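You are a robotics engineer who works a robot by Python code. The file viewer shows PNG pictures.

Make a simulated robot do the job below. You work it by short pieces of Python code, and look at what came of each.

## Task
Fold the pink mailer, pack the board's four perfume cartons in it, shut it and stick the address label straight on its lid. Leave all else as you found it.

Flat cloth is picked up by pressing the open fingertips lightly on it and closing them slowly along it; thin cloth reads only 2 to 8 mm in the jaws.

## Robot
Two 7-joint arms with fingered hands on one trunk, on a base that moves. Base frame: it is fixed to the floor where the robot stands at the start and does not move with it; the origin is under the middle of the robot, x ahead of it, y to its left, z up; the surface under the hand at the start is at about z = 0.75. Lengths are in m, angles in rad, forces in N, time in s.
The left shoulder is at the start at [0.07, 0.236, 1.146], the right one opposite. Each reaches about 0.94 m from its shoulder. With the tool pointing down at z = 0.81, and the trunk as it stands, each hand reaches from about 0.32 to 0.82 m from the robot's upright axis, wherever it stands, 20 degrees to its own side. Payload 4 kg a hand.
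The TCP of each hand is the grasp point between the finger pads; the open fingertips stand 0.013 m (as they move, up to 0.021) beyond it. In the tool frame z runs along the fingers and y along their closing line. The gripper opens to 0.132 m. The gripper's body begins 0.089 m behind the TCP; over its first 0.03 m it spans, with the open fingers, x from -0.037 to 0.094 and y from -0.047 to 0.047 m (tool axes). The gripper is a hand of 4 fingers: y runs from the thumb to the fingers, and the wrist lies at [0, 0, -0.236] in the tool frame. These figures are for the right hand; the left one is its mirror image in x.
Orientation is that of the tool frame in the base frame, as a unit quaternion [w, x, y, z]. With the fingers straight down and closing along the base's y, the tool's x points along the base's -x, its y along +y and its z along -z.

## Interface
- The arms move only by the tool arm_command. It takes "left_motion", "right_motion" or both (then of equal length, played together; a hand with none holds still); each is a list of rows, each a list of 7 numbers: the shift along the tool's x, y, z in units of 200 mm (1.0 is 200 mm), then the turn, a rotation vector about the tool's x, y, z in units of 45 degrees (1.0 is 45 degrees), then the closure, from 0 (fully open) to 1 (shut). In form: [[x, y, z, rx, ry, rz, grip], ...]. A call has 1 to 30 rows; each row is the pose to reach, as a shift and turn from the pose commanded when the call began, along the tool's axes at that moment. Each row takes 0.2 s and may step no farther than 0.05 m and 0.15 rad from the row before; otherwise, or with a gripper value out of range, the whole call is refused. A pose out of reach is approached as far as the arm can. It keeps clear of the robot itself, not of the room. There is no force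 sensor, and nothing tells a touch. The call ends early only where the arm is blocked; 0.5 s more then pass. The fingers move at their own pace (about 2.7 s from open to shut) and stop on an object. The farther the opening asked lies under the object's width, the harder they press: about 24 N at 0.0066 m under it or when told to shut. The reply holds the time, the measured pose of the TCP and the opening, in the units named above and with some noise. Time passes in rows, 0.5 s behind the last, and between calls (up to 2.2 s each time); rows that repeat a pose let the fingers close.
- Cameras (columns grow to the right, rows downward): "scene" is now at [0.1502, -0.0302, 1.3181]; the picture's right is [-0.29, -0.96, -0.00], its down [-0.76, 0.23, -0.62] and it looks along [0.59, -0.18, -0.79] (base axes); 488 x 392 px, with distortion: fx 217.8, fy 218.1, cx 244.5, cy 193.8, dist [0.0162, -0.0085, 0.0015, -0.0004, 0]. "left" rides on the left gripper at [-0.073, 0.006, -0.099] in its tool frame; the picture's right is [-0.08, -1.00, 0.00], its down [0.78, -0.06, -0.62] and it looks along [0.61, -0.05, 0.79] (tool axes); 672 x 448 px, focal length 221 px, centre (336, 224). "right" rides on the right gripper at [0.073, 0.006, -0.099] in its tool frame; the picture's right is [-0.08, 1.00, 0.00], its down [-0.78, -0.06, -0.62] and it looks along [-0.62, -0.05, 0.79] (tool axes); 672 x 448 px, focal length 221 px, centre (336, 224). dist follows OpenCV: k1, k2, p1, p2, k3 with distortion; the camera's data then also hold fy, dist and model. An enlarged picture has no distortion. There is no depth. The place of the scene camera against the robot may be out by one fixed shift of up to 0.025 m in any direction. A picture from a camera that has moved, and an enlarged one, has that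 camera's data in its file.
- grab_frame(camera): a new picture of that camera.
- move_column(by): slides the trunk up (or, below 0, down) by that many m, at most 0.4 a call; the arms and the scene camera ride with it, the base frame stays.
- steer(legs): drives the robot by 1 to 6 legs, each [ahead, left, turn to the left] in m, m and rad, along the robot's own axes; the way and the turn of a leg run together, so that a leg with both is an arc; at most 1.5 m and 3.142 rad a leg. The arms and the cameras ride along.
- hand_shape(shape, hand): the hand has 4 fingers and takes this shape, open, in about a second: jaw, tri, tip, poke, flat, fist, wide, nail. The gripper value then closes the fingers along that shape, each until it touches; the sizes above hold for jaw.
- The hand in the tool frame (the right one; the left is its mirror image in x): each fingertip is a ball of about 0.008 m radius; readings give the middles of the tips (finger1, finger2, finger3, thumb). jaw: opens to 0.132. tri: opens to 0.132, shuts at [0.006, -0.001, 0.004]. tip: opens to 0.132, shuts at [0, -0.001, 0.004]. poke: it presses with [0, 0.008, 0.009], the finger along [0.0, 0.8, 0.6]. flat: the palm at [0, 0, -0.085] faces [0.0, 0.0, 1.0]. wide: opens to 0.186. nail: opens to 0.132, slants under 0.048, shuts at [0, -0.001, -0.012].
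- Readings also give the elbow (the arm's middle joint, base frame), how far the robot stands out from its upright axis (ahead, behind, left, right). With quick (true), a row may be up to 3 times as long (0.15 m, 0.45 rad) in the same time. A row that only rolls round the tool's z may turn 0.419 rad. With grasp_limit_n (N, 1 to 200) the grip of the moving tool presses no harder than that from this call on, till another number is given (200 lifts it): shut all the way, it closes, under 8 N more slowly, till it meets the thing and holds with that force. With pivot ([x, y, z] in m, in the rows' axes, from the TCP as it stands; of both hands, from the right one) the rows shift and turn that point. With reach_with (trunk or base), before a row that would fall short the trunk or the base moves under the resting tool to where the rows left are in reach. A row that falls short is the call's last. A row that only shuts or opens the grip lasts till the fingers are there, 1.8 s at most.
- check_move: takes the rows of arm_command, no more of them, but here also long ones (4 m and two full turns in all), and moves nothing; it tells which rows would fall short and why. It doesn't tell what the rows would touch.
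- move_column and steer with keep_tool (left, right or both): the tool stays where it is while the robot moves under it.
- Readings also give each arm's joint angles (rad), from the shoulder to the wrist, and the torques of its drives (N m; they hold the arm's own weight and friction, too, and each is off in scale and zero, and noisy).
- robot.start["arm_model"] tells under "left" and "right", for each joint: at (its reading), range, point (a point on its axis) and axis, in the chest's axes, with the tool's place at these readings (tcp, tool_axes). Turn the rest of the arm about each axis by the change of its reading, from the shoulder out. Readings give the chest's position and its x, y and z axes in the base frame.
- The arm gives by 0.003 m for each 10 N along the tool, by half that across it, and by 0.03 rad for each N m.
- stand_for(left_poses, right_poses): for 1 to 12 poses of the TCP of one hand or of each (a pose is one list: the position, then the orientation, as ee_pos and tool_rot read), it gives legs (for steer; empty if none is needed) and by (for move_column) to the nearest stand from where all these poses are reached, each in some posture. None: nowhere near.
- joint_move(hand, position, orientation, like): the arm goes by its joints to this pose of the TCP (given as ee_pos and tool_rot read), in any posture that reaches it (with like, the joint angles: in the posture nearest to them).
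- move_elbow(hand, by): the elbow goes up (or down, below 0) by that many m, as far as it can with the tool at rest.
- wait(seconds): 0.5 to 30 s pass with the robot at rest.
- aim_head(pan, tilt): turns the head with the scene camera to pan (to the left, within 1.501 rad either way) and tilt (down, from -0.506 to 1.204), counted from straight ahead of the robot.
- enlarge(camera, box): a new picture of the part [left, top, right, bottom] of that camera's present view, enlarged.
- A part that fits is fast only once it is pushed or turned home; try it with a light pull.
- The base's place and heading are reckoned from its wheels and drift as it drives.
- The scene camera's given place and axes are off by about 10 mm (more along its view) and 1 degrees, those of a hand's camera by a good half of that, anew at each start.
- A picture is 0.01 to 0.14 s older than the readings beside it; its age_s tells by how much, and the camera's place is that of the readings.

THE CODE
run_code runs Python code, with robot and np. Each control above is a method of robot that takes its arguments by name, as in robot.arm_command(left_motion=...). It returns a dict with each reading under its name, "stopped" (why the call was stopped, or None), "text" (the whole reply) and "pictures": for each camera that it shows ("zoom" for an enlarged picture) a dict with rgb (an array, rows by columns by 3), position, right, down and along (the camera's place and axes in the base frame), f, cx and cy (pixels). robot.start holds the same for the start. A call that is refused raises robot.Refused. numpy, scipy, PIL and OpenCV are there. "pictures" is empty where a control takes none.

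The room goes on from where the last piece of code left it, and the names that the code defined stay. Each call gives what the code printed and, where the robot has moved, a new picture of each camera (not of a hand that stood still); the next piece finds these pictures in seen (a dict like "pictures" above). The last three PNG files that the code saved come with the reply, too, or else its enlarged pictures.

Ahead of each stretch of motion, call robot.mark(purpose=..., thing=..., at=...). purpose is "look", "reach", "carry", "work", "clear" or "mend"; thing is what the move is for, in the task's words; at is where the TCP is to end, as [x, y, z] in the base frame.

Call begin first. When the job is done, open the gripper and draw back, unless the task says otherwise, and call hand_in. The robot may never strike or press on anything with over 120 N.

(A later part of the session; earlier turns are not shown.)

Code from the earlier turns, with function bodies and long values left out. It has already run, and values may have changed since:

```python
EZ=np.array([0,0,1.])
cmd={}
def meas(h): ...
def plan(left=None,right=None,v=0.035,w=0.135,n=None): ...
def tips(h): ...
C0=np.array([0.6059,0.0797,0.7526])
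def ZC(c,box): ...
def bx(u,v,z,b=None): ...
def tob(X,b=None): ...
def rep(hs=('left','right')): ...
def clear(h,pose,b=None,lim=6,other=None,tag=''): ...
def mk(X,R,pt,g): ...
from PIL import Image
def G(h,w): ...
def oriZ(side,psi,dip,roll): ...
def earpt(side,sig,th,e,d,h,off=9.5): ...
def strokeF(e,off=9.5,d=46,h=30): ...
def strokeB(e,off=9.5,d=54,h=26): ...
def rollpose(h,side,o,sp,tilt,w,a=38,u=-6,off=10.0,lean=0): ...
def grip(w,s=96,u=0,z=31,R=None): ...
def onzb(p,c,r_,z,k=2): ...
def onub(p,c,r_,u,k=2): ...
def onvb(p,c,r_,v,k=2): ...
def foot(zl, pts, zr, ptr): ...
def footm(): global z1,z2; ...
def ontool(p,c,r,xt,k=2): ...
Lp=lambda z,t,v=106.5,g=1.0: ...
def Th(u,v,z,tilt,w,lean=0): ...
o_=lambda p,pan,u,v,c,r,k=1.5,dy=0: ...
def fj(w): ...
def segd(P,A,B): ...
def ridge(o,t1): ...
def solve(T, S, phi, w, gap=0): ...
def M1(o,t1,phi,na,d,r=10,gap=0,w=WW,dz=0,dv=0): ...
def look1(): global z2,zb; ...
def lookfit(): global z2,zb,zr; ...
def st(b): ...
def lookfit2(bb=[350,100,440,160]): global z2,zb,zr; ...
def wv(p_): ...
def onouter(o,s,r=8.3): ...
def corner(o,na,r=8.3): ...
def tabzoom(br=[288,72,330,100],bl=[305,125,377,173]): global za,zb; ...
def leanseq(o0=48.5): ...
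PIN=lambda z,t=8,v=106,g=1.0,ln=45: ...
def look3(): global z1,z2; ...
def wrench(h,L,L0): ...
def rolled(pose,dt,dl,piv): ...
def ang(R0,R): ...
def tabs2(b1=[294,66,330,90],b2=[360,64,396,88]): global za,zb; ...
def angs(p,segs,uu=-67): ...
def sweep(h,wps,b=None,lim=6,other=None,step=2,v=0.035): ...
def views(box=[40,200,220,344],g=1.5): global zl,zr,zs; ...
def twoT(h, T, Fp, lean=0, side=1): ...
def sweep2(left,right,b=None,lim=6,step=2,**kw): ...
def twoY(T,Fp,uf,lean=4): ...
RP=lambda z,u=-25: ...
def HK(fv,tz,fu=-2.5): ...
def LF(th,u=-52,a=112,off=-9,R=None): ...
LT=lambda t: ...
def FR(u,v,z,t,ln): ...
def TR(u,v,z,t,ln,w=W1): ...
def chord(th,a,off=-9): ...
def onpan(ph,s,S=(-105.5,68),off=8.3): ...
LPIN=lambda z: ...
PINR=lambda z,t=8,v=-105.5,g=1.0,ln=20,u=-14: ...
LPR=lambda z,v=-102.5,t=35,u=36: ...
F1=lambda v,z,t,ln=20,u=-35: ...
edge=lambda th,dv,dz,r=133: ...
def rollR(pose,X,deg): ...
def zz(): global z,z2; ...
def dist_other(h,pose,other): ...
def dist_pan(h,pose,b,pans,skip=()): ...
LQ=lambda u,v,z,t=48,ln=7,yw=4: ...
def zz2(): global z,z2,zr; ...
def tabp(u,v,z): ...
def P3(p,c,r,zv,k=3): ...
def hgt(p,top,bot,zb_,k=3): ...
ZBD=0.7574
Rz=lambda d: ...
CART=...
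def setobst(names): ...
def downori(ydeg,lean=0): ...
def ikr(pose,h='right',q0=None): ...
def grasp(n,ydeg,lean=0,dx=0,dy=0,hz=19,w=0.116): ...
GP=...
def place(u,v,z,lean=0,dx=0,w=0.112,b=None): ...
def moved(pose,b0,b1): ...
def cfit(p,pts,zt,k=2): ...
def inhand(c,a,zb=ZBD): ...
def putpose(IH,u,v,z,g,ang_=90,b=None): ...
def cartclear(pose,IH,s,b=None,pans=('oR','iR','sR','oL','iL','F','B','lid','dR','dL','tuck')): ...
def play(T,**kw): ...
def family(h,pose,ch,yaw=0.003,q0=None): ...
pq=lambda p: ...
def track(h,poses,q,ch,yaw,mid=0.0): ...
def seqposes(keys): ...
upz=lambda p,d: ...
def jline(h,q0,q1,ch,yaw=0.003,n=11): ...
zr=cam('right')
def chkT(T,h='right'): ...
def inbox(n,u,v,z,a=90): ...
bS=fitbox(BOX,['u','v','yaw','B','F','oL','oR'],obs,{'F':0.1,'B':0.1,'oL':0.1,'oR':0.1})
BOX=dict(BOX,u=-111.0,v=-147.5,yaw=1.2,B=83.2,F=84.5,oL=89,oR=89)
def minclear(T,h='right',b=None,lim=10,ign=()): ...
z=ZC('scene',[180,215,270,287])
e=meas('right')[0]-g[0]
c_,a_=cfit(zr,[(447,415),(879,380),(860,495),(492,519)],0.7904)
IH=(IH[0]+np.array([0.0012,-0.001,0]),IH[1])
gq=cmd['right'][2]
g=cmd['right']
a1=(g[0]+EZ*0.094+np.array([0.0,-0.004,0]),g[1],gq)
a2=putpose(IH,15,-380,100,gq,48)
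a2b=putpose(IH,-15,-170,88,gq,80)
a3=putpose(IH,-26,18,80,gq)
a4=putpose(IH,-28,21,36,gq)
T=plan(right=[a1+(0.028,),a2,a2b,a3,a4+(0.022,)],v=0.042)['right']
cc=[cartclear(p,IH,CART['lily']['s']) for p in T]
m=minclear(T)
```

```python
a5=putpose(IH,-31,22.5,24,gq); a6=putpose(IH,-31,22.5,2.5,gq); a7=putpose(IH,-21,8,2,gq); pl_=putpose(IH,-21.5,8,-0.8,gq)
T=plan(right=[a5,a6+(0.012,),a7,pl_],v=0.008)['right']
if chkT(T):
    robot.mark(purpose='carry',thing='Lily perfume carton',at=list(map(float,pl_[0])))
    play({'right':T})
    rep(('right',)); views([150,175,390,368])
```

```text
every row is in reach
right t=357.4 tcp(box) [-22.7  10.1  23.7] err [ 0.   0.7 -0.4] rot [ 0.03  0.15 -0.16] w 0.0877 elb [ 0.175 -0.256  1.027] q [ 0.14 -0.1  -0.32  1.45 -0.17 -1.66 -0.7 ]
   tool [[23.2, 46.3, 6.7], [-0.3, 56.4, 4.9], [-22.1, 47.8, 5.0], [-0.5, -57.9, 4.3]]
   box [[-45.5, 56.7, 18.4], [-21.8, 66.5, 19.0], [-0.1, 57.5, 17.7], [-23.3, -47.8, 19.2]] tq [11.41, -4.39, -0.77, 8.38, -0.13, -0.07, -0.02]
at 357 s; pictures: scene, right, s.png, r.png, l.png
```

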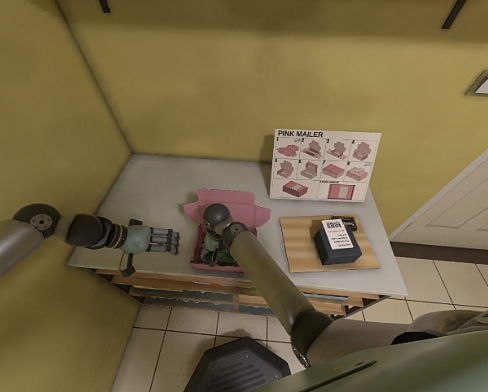

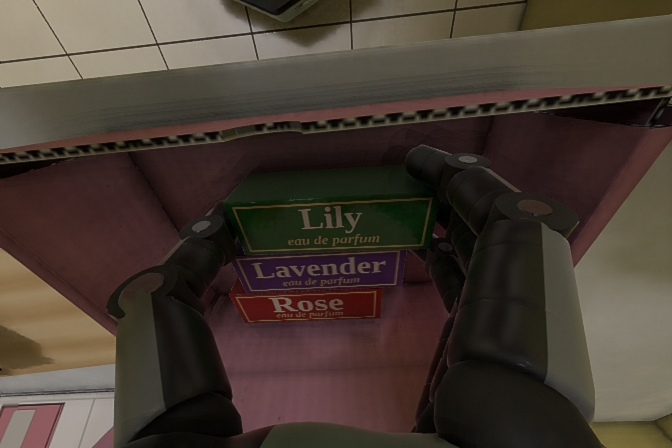

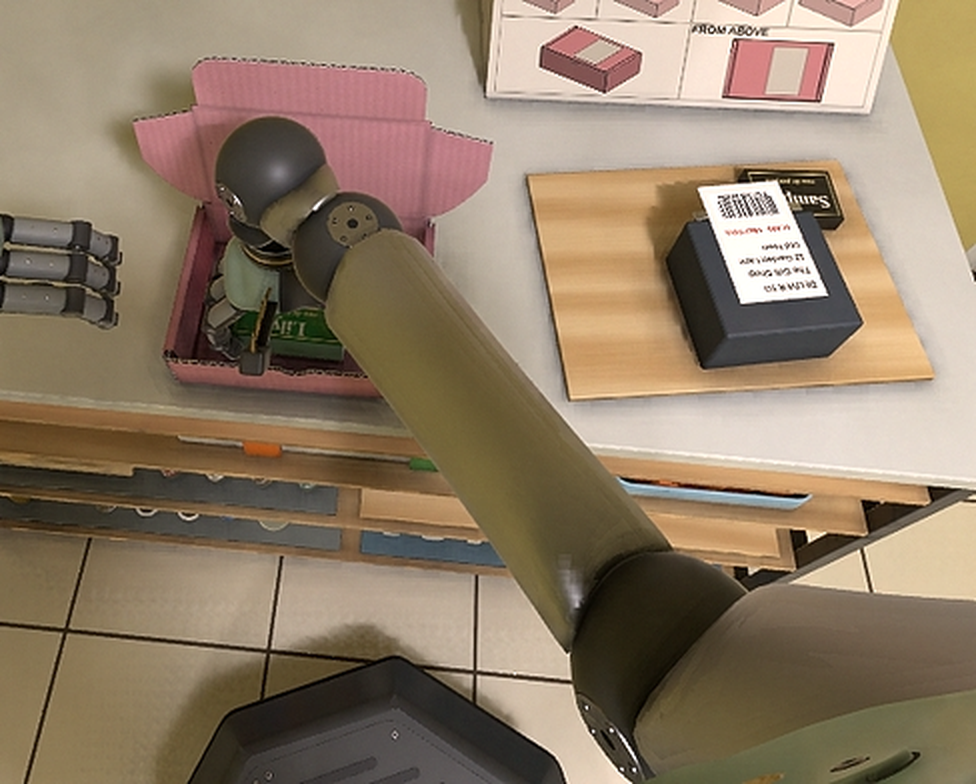

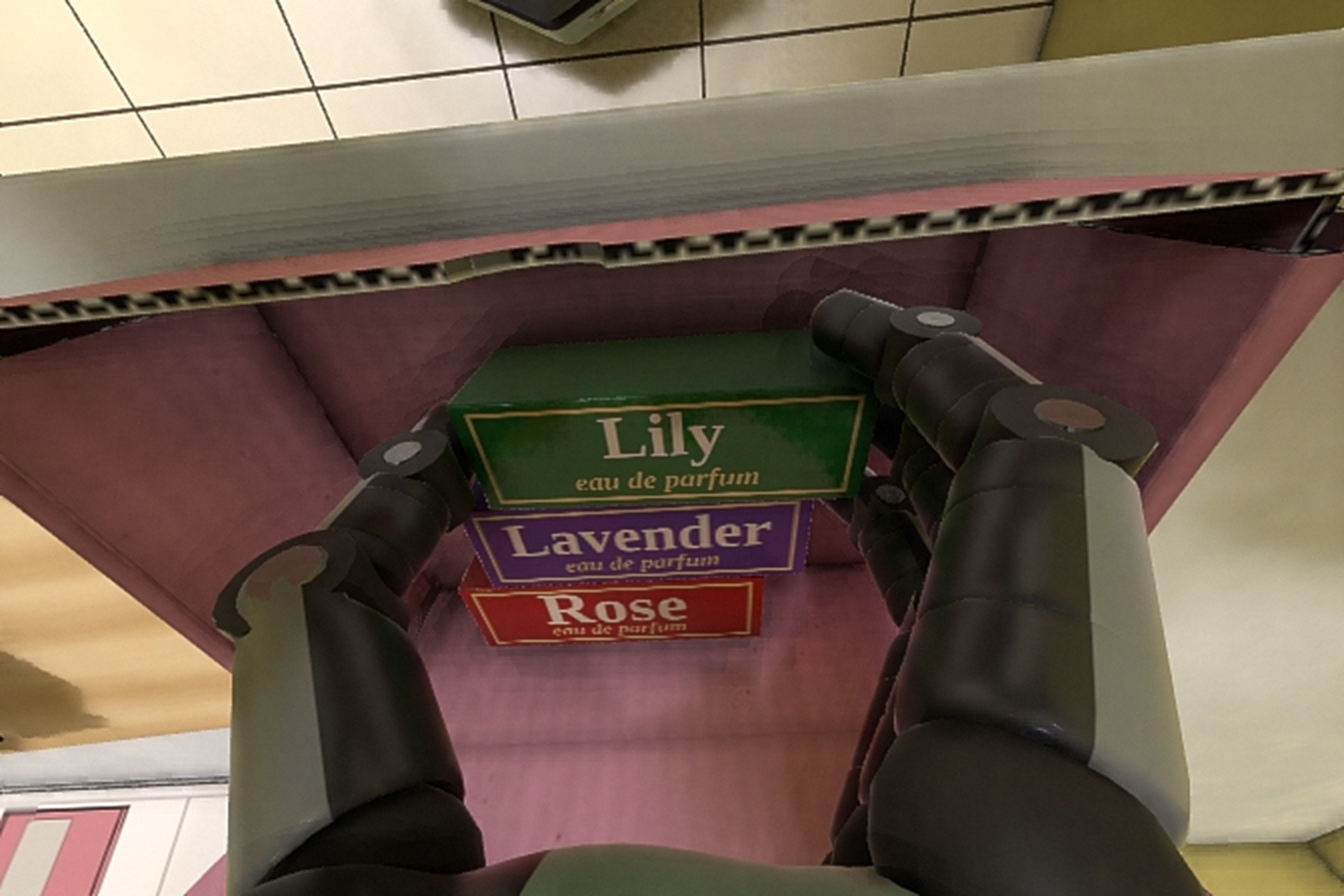

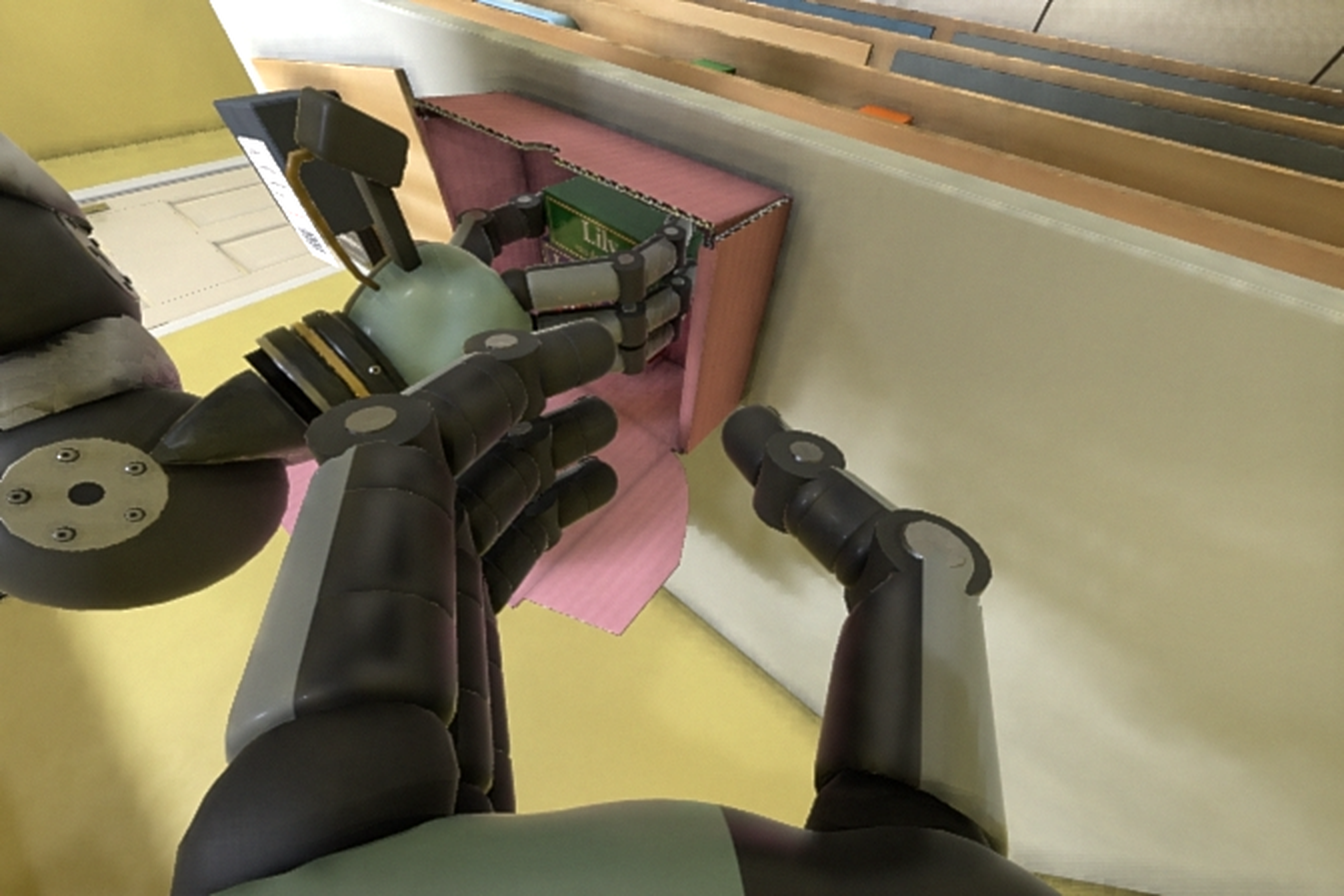

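```python
inbox('lily',-21.5,9,1,90); inbox('lav',12,-2,1,90); setobst(list(CART))
gO=G('right',0.112); gS=G('right',0.072)
p0=cmd['right']; dn=(p0[0]-EZ*0.002,p0[1],p0[2]); rel=(dn[0],p0[1],gO)
GP['samp']=grasp('samp',-1.9,0,-13,0,hz=14.5,w=0.072)
hov=upz(GP['samp'],0.055)
u1=(rel[0]+EZ*0.062,rel[1],gO)
m1=mk(bx(-15,-85,100),downori(68,0),[0,0,0.0045],G('right',0.09)); m2=mk(np.array([0.50,-0.37,0.868]),downori(28,0),[0,0,0.0045],gS); m3=upz(GP['samp'],0.094); m3=(m3[0]+np.array([0,0.016,0]),m3[1],gS)
cmd_save=list(cmd['right']); cmd['right']=list(rel)
T=plan(right=[u1+(0.025,),m1,m2,m3,hov+(0.025,)],v=0.042)['right']; cmd['right']=cmd_save
m=minclear(T[1:]); print('min',m)
for dz in (0.04,0.02,0): clear('right',upz(GP['samp'],dz),BOX,16)
if m>=5 and chkT([rel]+T):
    robot.mark(purpose='clear',thing='Lily perfume carton',at=list(map(float,u1[0])))
    play({'right':[dn,rel]+T[:3]})
    robot.mark(purpose='reach',thing='Samples perfume carton',at=list(map(float,GP['samp'][0])))
    play({'right':T[3:]})
    rep(('right',)); views([150,175,390,368])
```

```text
min 99
 [156, -476, 64] 
 [156, -476, 44] thm-disp:15 f1T-samp:13 f2T-samp:13 f3T-samp:13 thT-samp:14
 [156, -476, 24] f1T-table:13 f2T-table:13 f3T-table:13 thT-table:13 thm-disp:14 f1T-board:6 f2T-board:6 f3T-board:6 thT-board:6 f1T-samp:9 f2T-samp:9 f3T-samp:9 thT-samp:10
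every row is in reach
right t=363.9 tcp(box) [ 157.  -475.6   79. ] err [1.3 0.9 0.2] rot [ 0.12 -0.4  -0.04] w 0.0712 elb [ 0.263 -0.39   1.057] q [ 0.32  0.26  0.61  1.28  0.22 -1.68 -0.58]
   tool [[22.4, 44.2, 4.5], [-0.1, 42.4, 5.2], [-22.9, 43.7, 6.2], [-0.8, -46.0, 4.0]]
   box [[199.8, -450.6, 74.8], [199.4, -473.1, 74.1], [202.0, -495.8, 73.1], [111.2, -479.1, 74.7]] tq [13.43, 10.42, -0.55, 7.82, 0.03, 0.05, 0.0]
at 364 s; pictures: scene, right, s.png, r.png, l.png
```

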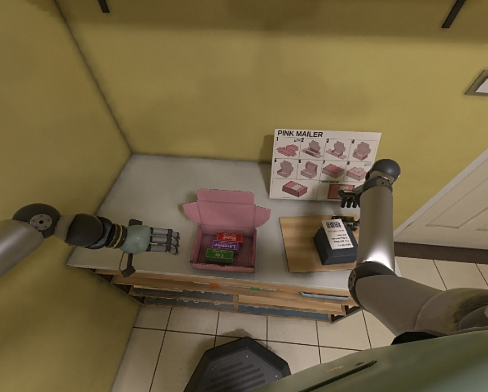

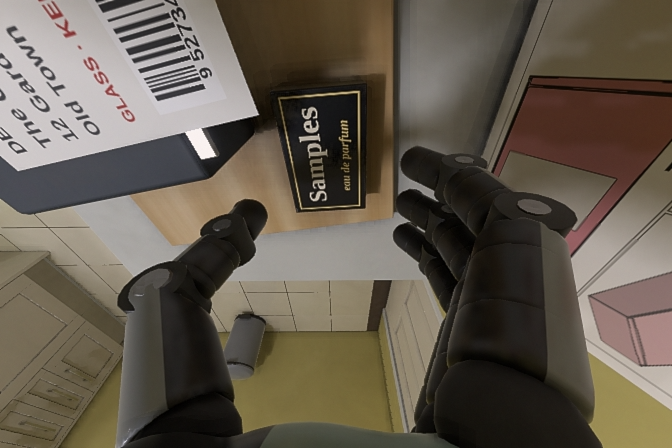

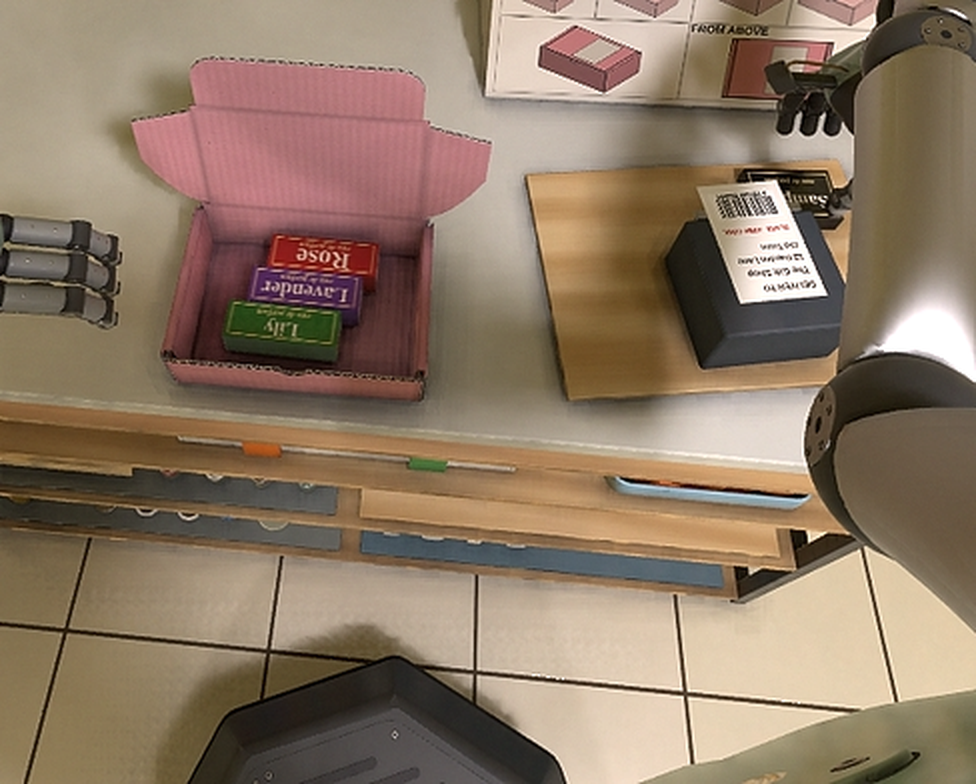

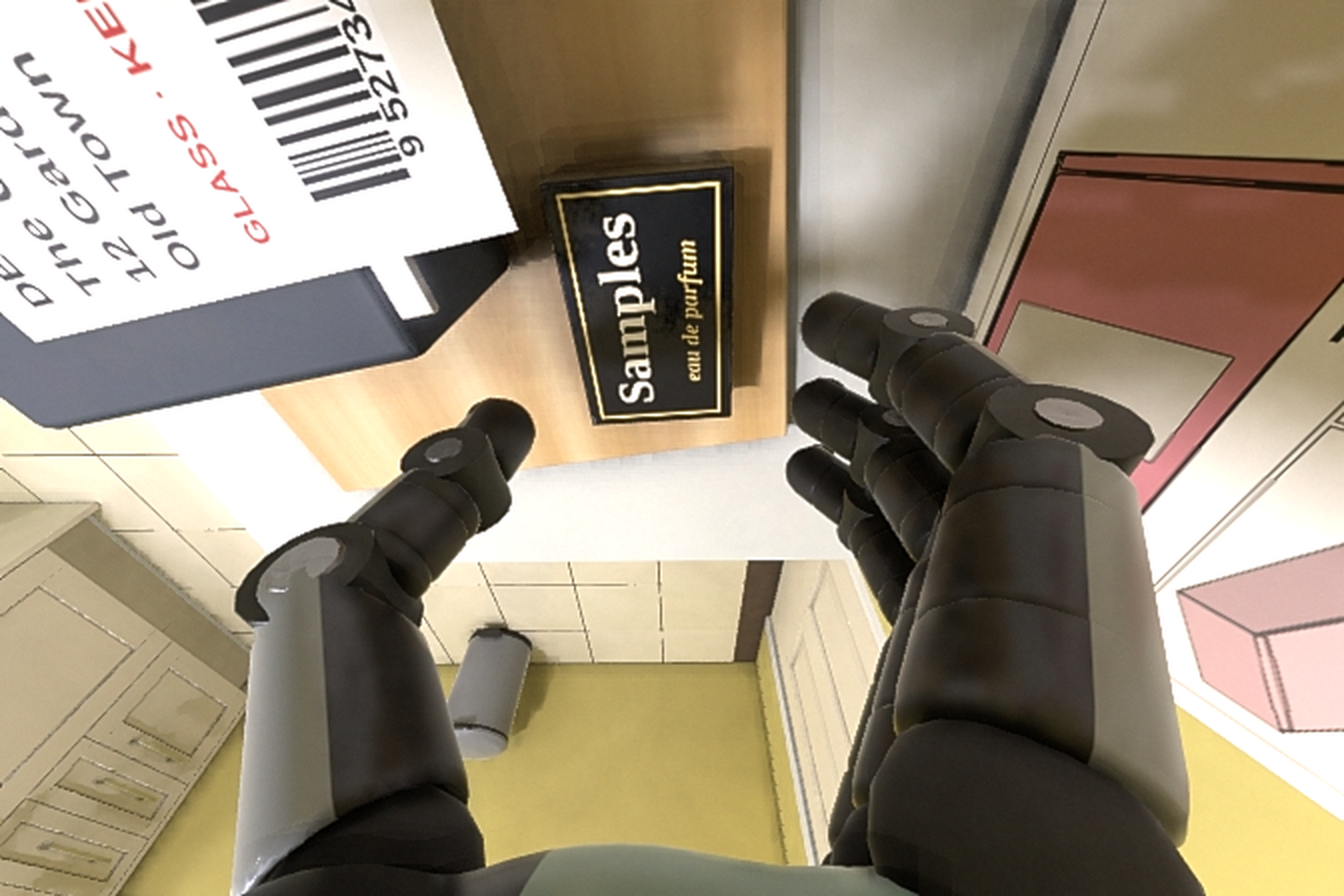

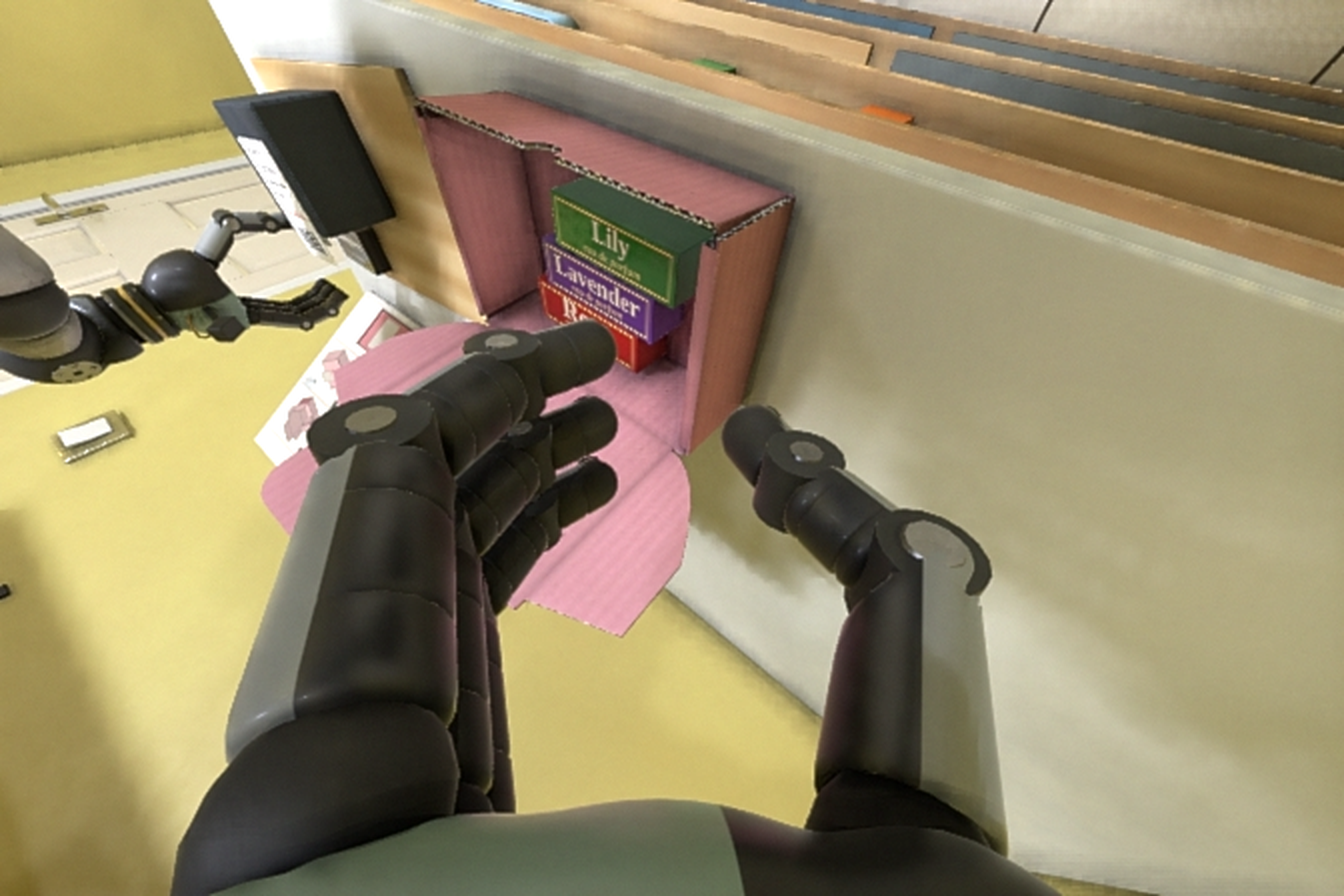

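```python
c_,a_=cfit(zr,[(731,416),(735,165),(540,180),(593,425)],0.7794)
zrS=zr
z=ZC('right',[120,60,300,180]); Image.fromarray(np.clip(z['rgb']*1.2,0,255).astype(np.uint8)).resize((1344,896),Image.LANCZOS).save('z.png'); zLab=z
z2=ZC('left',[100,35,220,155]); Image.fromarray(np.clip(z2['rgb']*1.3,0,255).astype(np.uint8)).resize((1344,896),Image.LANCZOS).save('z2.png')
z3=ZC('scene',[180,215,270,287]); Image.fromarray(np.clip(z3['rgb']*1.6,0,255).astype(np.uint8)).resize((1464,1176),Image.LANCZOS).save('z3.png')
print(z2['rgb'].shape)
print('label',P3(zr,518,232,0.8335,2),P3(zr,36,343,0.8335,2))
```

```text
[[0.6125, -0.5773], [0.6167, -0.4906], [0.56, -0.4876], [0.5556, -0.5751]] c [ 0.5862 -0.5326] ang 87.2 size 0.0872 0.0569
(448, 672, 3)
label [ 0.56752255 -0.49100567  0.8335    ] [ 0.4483441  -0.50077418  0.8335    ]
at 364 s; pictures: z.png, z2.png, z3.png
```

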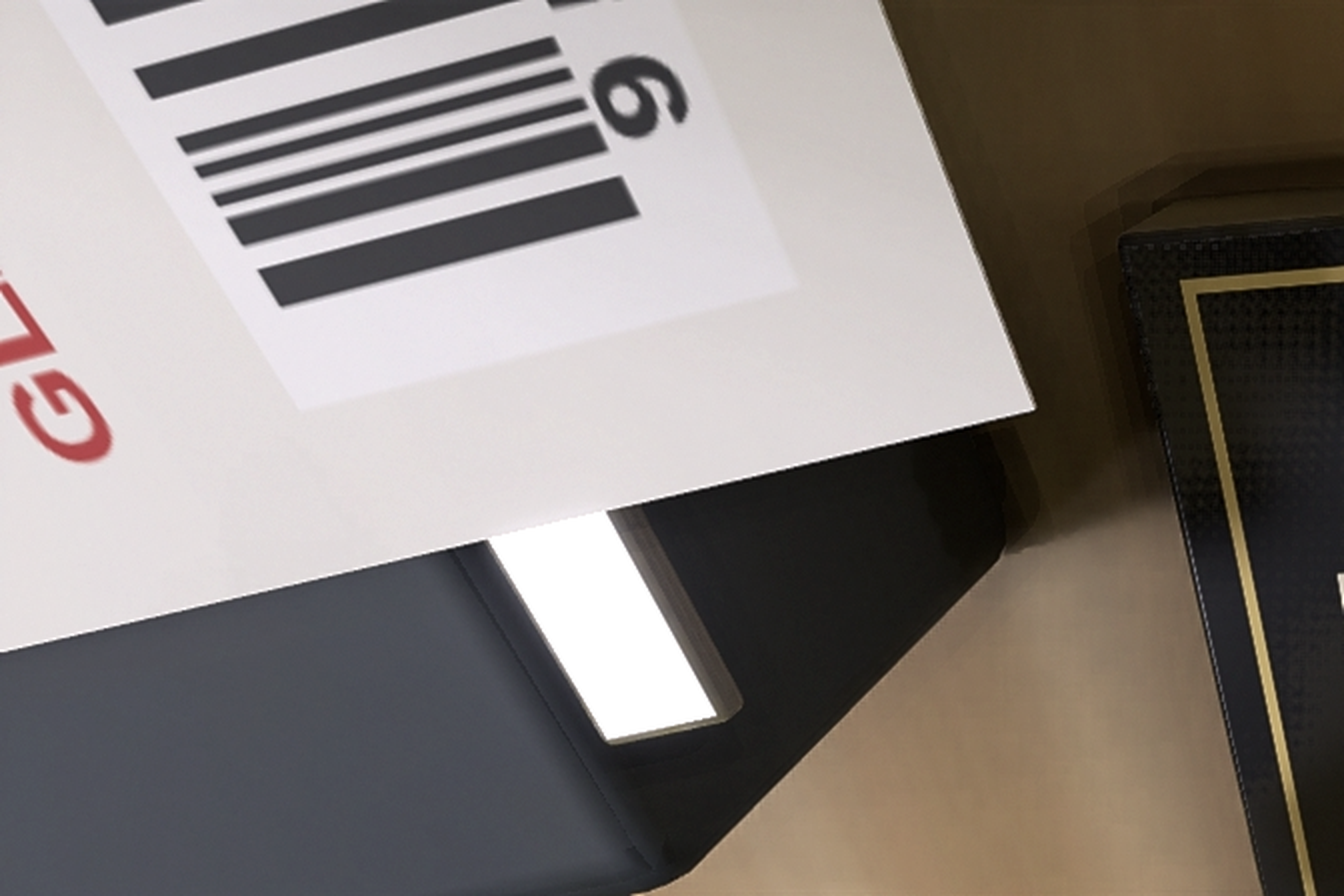

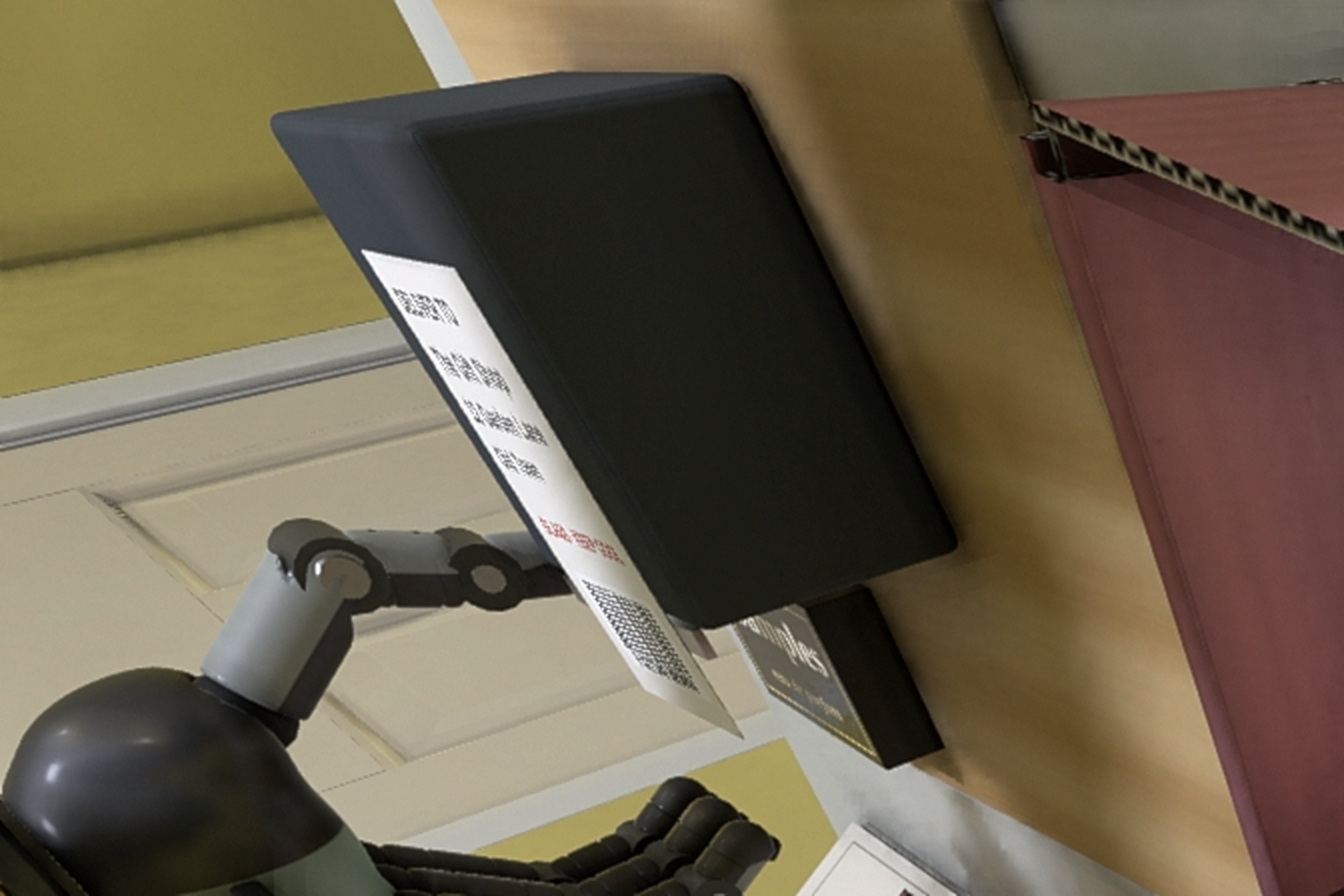

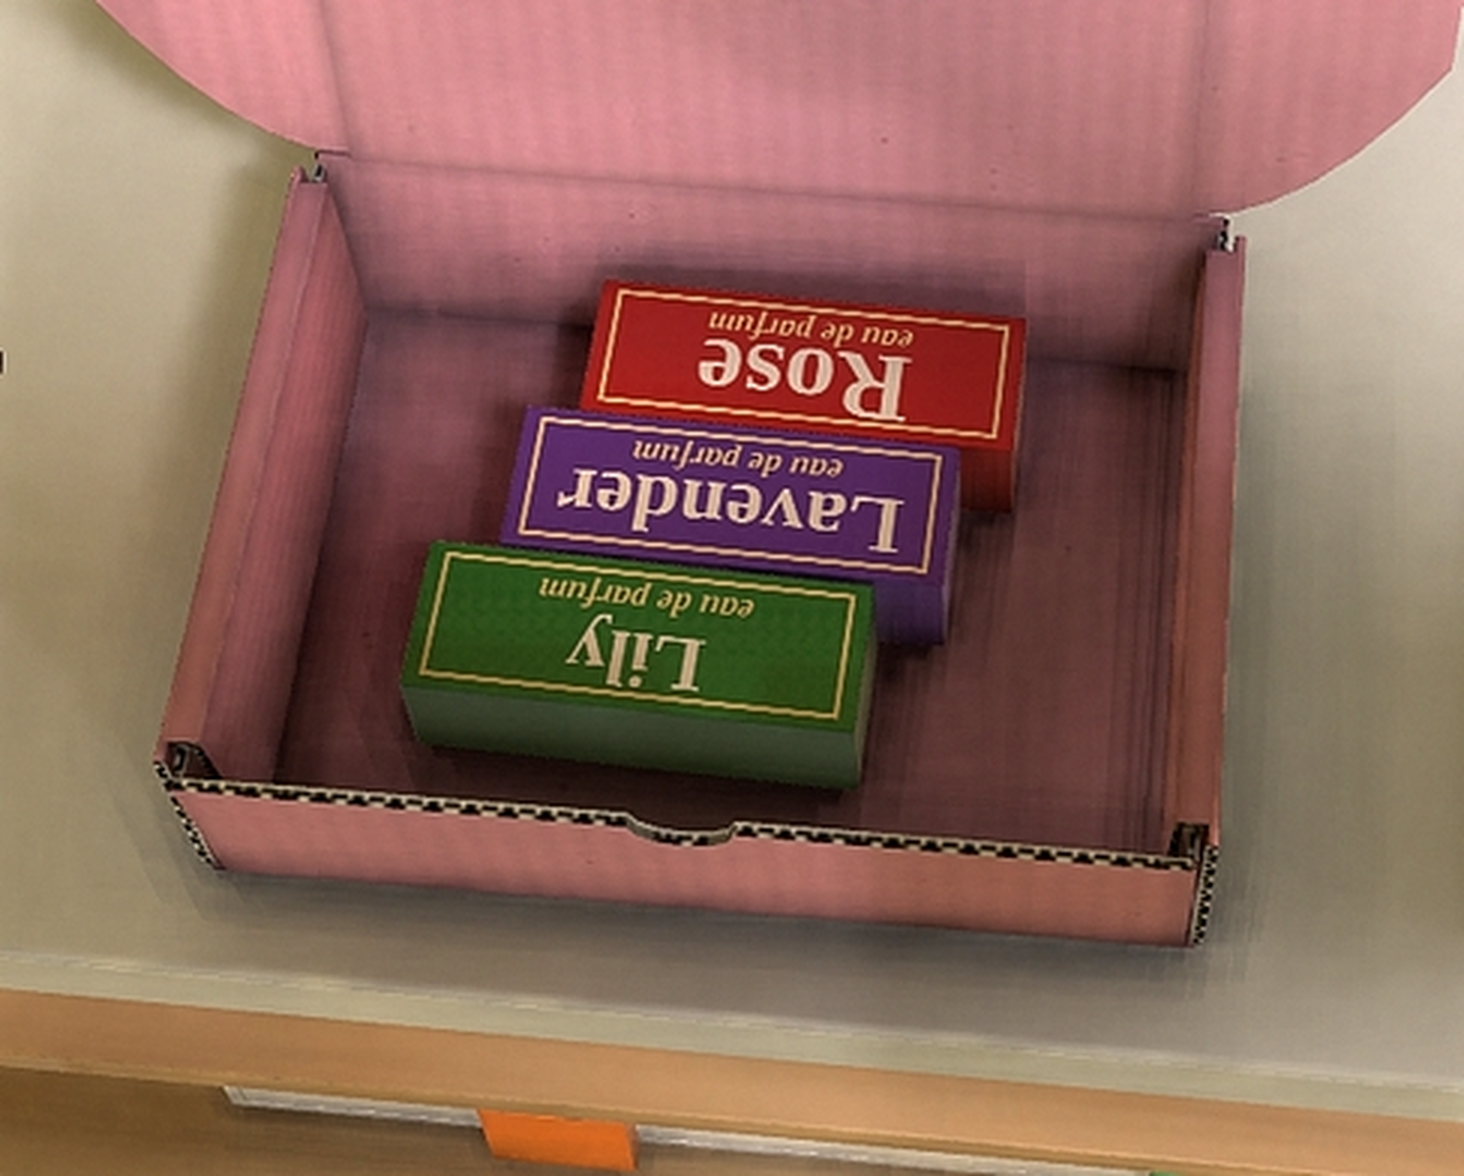

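```python
print('samp height',hgt(z2,(888,768),(943,748),ZBD,2))
for n,pts in (('lily',[(433,540),(875,585),(855,733),(401,685)]),('lav',[(529,405),(960,448),(946,583),(498,540)]),('rose',[(605,279),(1026,318),(1015,446),(579,408)])):
    Xr=np.array([tob(P3(z3,c,r,C0[2]+0.034),bS) for c,r in pts]); d=Xr[0]-Xr[1]+Xr[3]-Xr[2]; a=np.degrees(np.arctan2(d[1],d[0])); print(n,np.round(Xr[:,:2],1).tolist(),Xr.mean(0).round(1),round(a,1)); inbox(n,*Xr.mean(0)[:2],1,a)
CART['samp'].update(c=np.array([0.5885,-0.531]),a=87.6); setobst(list(CART))
g=GP['samp']=grasp('samp',-2.4,0,-10,0,hz=14.0,w=0.072)
clear('right',g,BOX,16)
robot.mark(purpose='reach',thing='Samples perfume carton',at=list(map(float,g[0])))
T=plan(right=[g],v=0.018)['right']
play({'right':T})
e=meas('right')[0]-g[0]; print(e)
if e[2]<0.004:
    play({'right':[(g[0],g[1],G('right',0.042))]},grasp_limit_n=14)
rep(('right',)); views([150,175,390,368])
```

```text
samp height (np.float64(0.0201), np.float64(0.0005), array([ 0.6195, -0.502 ,  0.7574]))
lily [[-3.8, 67.2], [-6.4, -32.3], [-40.4, -31.5], [-37.6, 68.0]] [-22.   17.9  34. ] 88.4
lav [[30.6, 51.3], [27.9, -48.1], [-4.7, -48.0], [-2.6, 52.8]] [12.8  2.  34. ] 88.6
rose [[64.1, 38.9], [62.0, -60.6], [29.5, -60.6], [30.8, 39.8]] [ 46.6 -10.6  34. ] 89.0
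 [154, -475, 23] f1T-table:12 f2T-table:12 f3T-table:12 thT-table:12 thm-disp:12 f1T-board:5 f2T-board:5 f3T-board:5 thT-board:5 f1T-samp:9 f2T-samp:9 f3T-samp:9 thT-samp:10
[-0.00028124  0.00079123  0.0005    ]
right t=366.5 tcp(box) [ 153.5 -474.    23.9] err [-0.4  0.5  0.6] rot [ 0.19 -0.31 -0.03] w 0.0516 elb [ 0.265 -0.386  1.06 ] q [ 0.33  0.24  0.64  1.13  0.2  -1.53 -0.57]
   tool [[22.6, 32.5, 5.0], [0.5, 32.9, 4.8], [-23.2, 32.8, 5.2], [-0.5, -35.1, 3.2]]
   box [[184.9, -449.7, 19.1], [186.4, -471.8, 19.3], [187.5, -495.5, 18.8], [118.5, -476.2, 20.5]] tq [13.38, 9.83, -0.89, 8.06, -0.08, 0.06, -0.04]
at 367 s; pictures: scene, right, s.png, r.png, l.png
```

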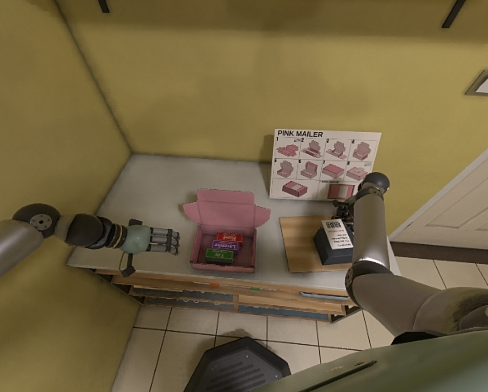

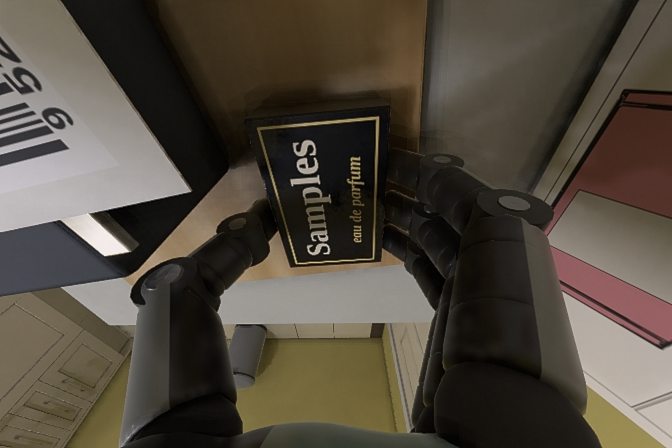

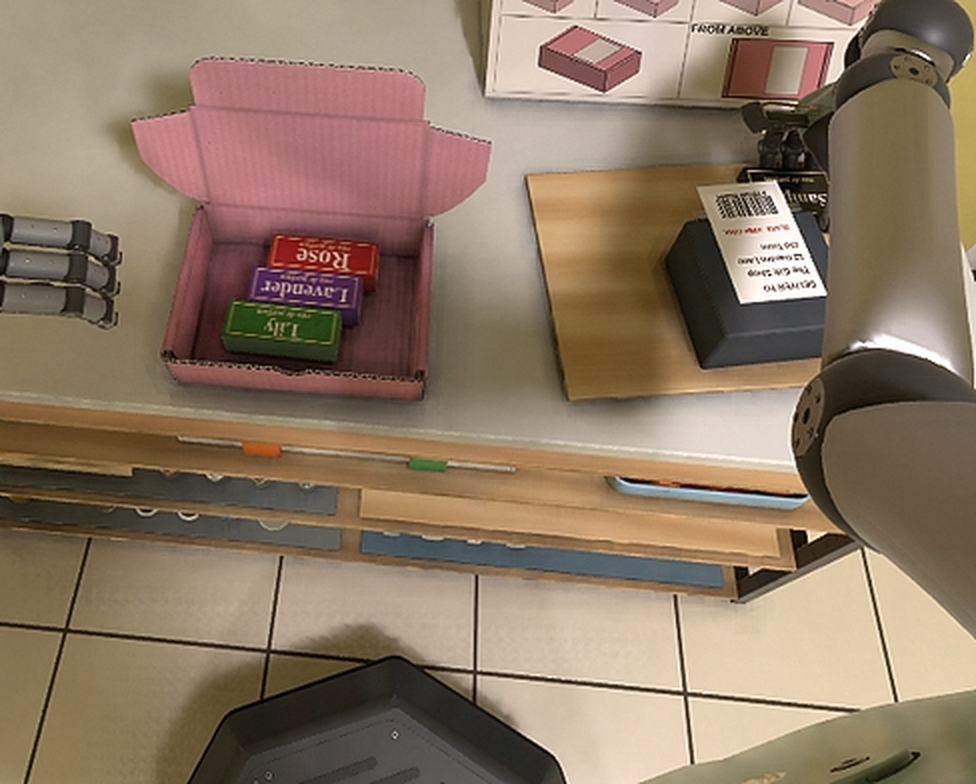

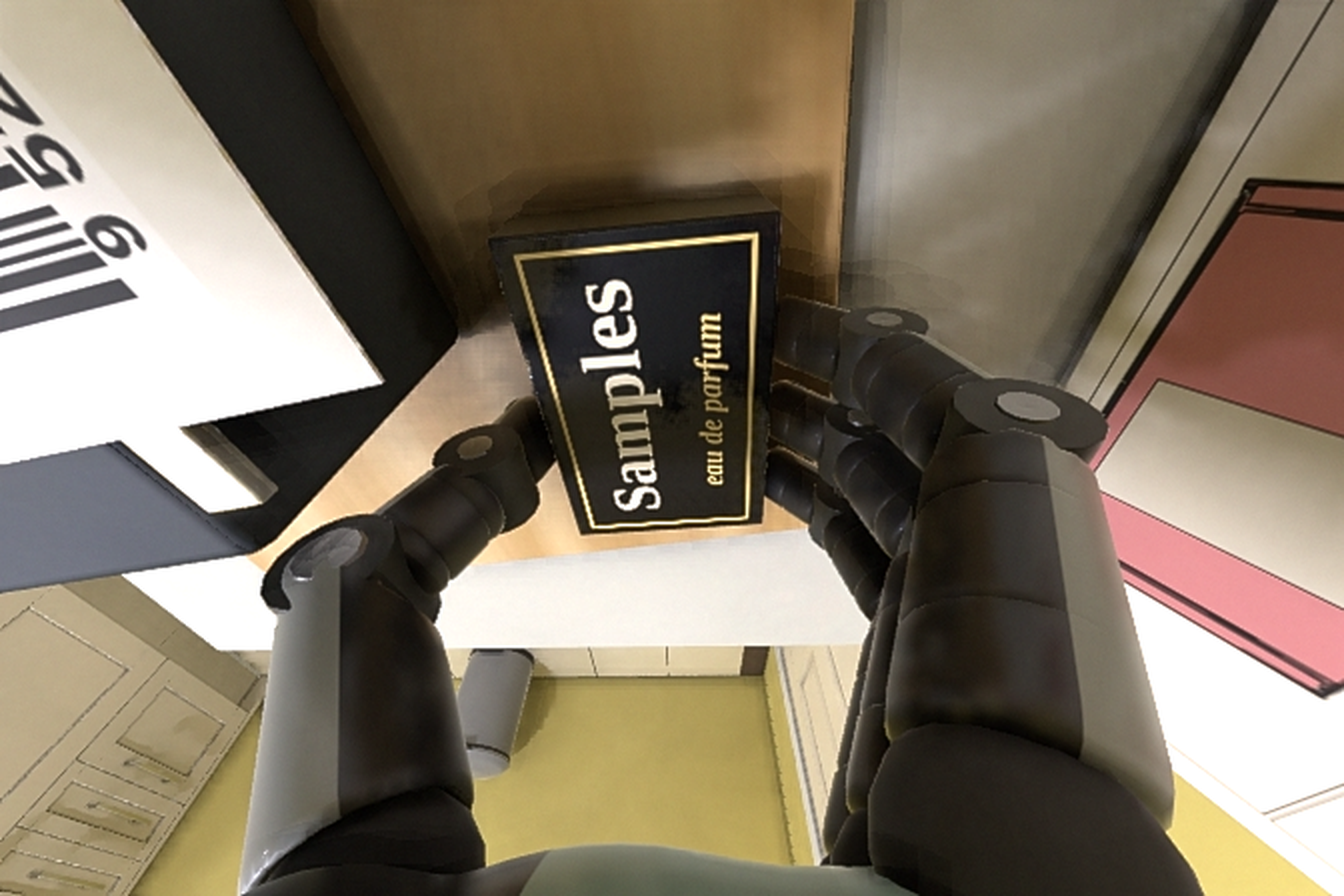

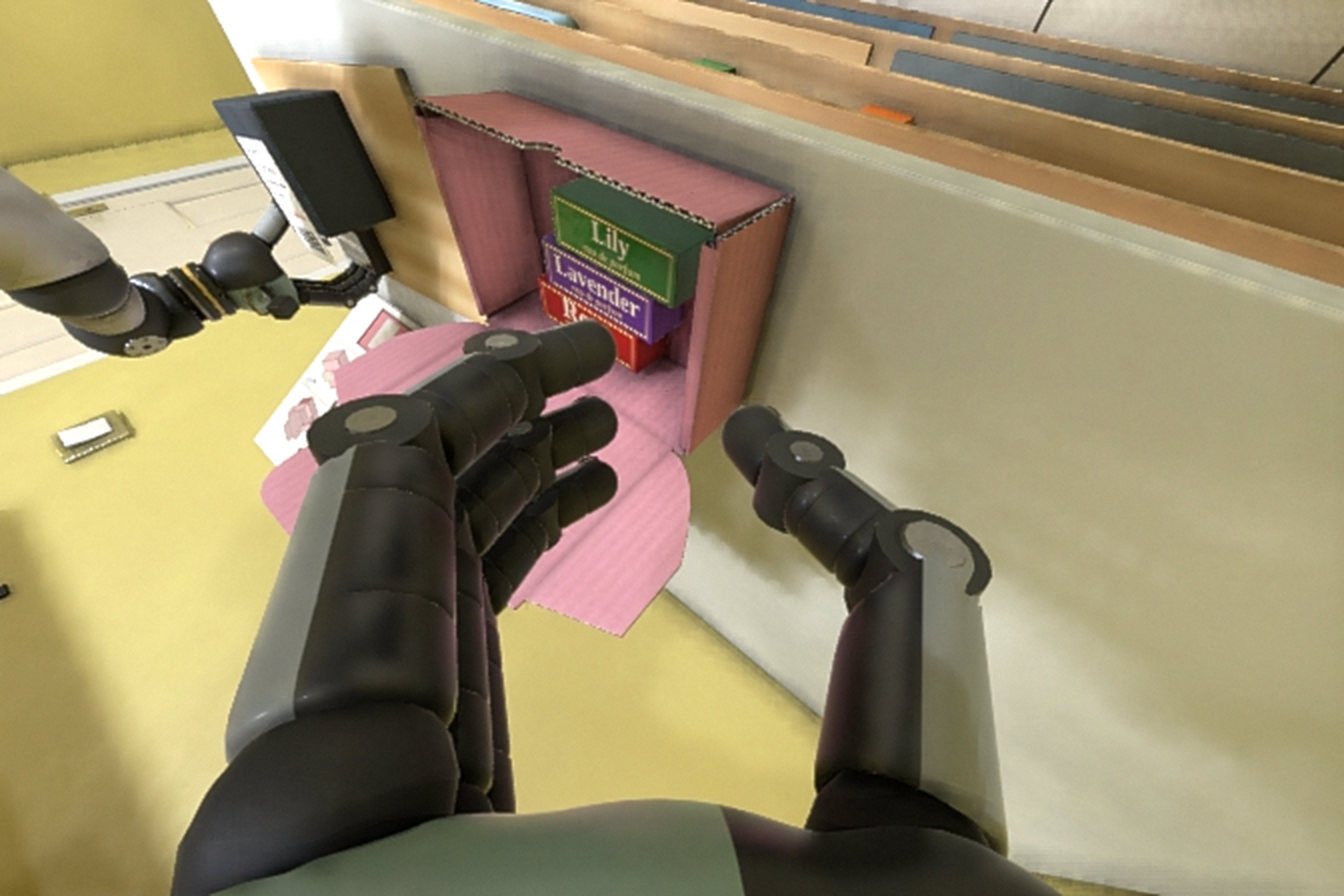

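```python
import time
views([150,175,390,368])
print(cmd)
rep()
print(BOX)
import inspect
```

```text
{'left': [array([0.4339, 0.1028, 0.9012]), array([[ 0.98140276, -0.07971787,  0.17462438],
       [ 0.04587198, -0.78594275, -0.61659529],
       [ 0.18639843,  0.61313869, -0.76766957]]), np.float64(0.8387096774193549)], 'right': [array([ 0.58808124, -0.54099123,  0.7759    ]), array([[ 0.04187565,  0.99912283,  0.        ],
       [ 0.99912283, -0.04187565,  0.        ],
       [ 0.        ,  0.        , -1.        ]]), 0.7741935483870968]}
left t=366.5 tcp(box) [-58.8 153.3 149.7] err [0.5 1.2 1.1] rot [0. 0. 0.] w 0.0307 elb [0.115 0.399 1.18 ] q [ 0.74  0.78 -1.03  1.65 -1.07 -0.    0.29]
   tool [[-22.6, 23.1, 4.7], [-0.1, 23.2, 5.2], [22.6, 23.8, 4.8], [-0.4, -24.8, 2.5]]
   box [[-79.9, 129.2, 156.0], [-57.9, 131.9, 159.9], [-35.9, 134.7, 164.8], [-58.5, 171.4, 132.5]] tq [18.8, 6.22, 10.13, 5.38, 0.71, 0.64, 0.23]
right t=366.5 tcp(box) [ 153.5 -474.    23.9] err [-0.4  0.5  0.6] rot [ 0.19 -0.31 -0.03] w 0.0516 elb [ 0.265 -0.386  1.06 ] q [ 0.33  0.24  0.64  1.13  0.2  -1.53 -0.57]
   tool [[22.6, 32.5, 5.0], [0.5, 32.9, 4.8], [-23.2, 32.8, 5.2], [-0.5, -35.1, 3.2]]
   box [[184.9, -449.7, 19.1], [186.4, -471.8, 19.3], [187.5, -495.5, 18.8], [118.5, -476.2, 20.5]] tq [13.38, 9.83, -0.89, 8.06, -0.08, 0.06, -0.04]
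{'u': -111.0, 'v': -147.5, 'yaw': 1.2, 'pitch': 0, 'z': 0, 'B': 83.2, 'lid': 0.8, 'dR': -5.1, 'tuck': -0.1, 'dL': -0.2, 'F': 84.5, 'eFL': 90, 'eBL': 90, 'oL': 89, 'sL': 88, 'iL': 91, 'eFR': 90, 'eBR': 90, 'oR': 89, 'sR': 90, 'iR': 90}
at 367 s; pictures: s.png, r.png, l.png
```

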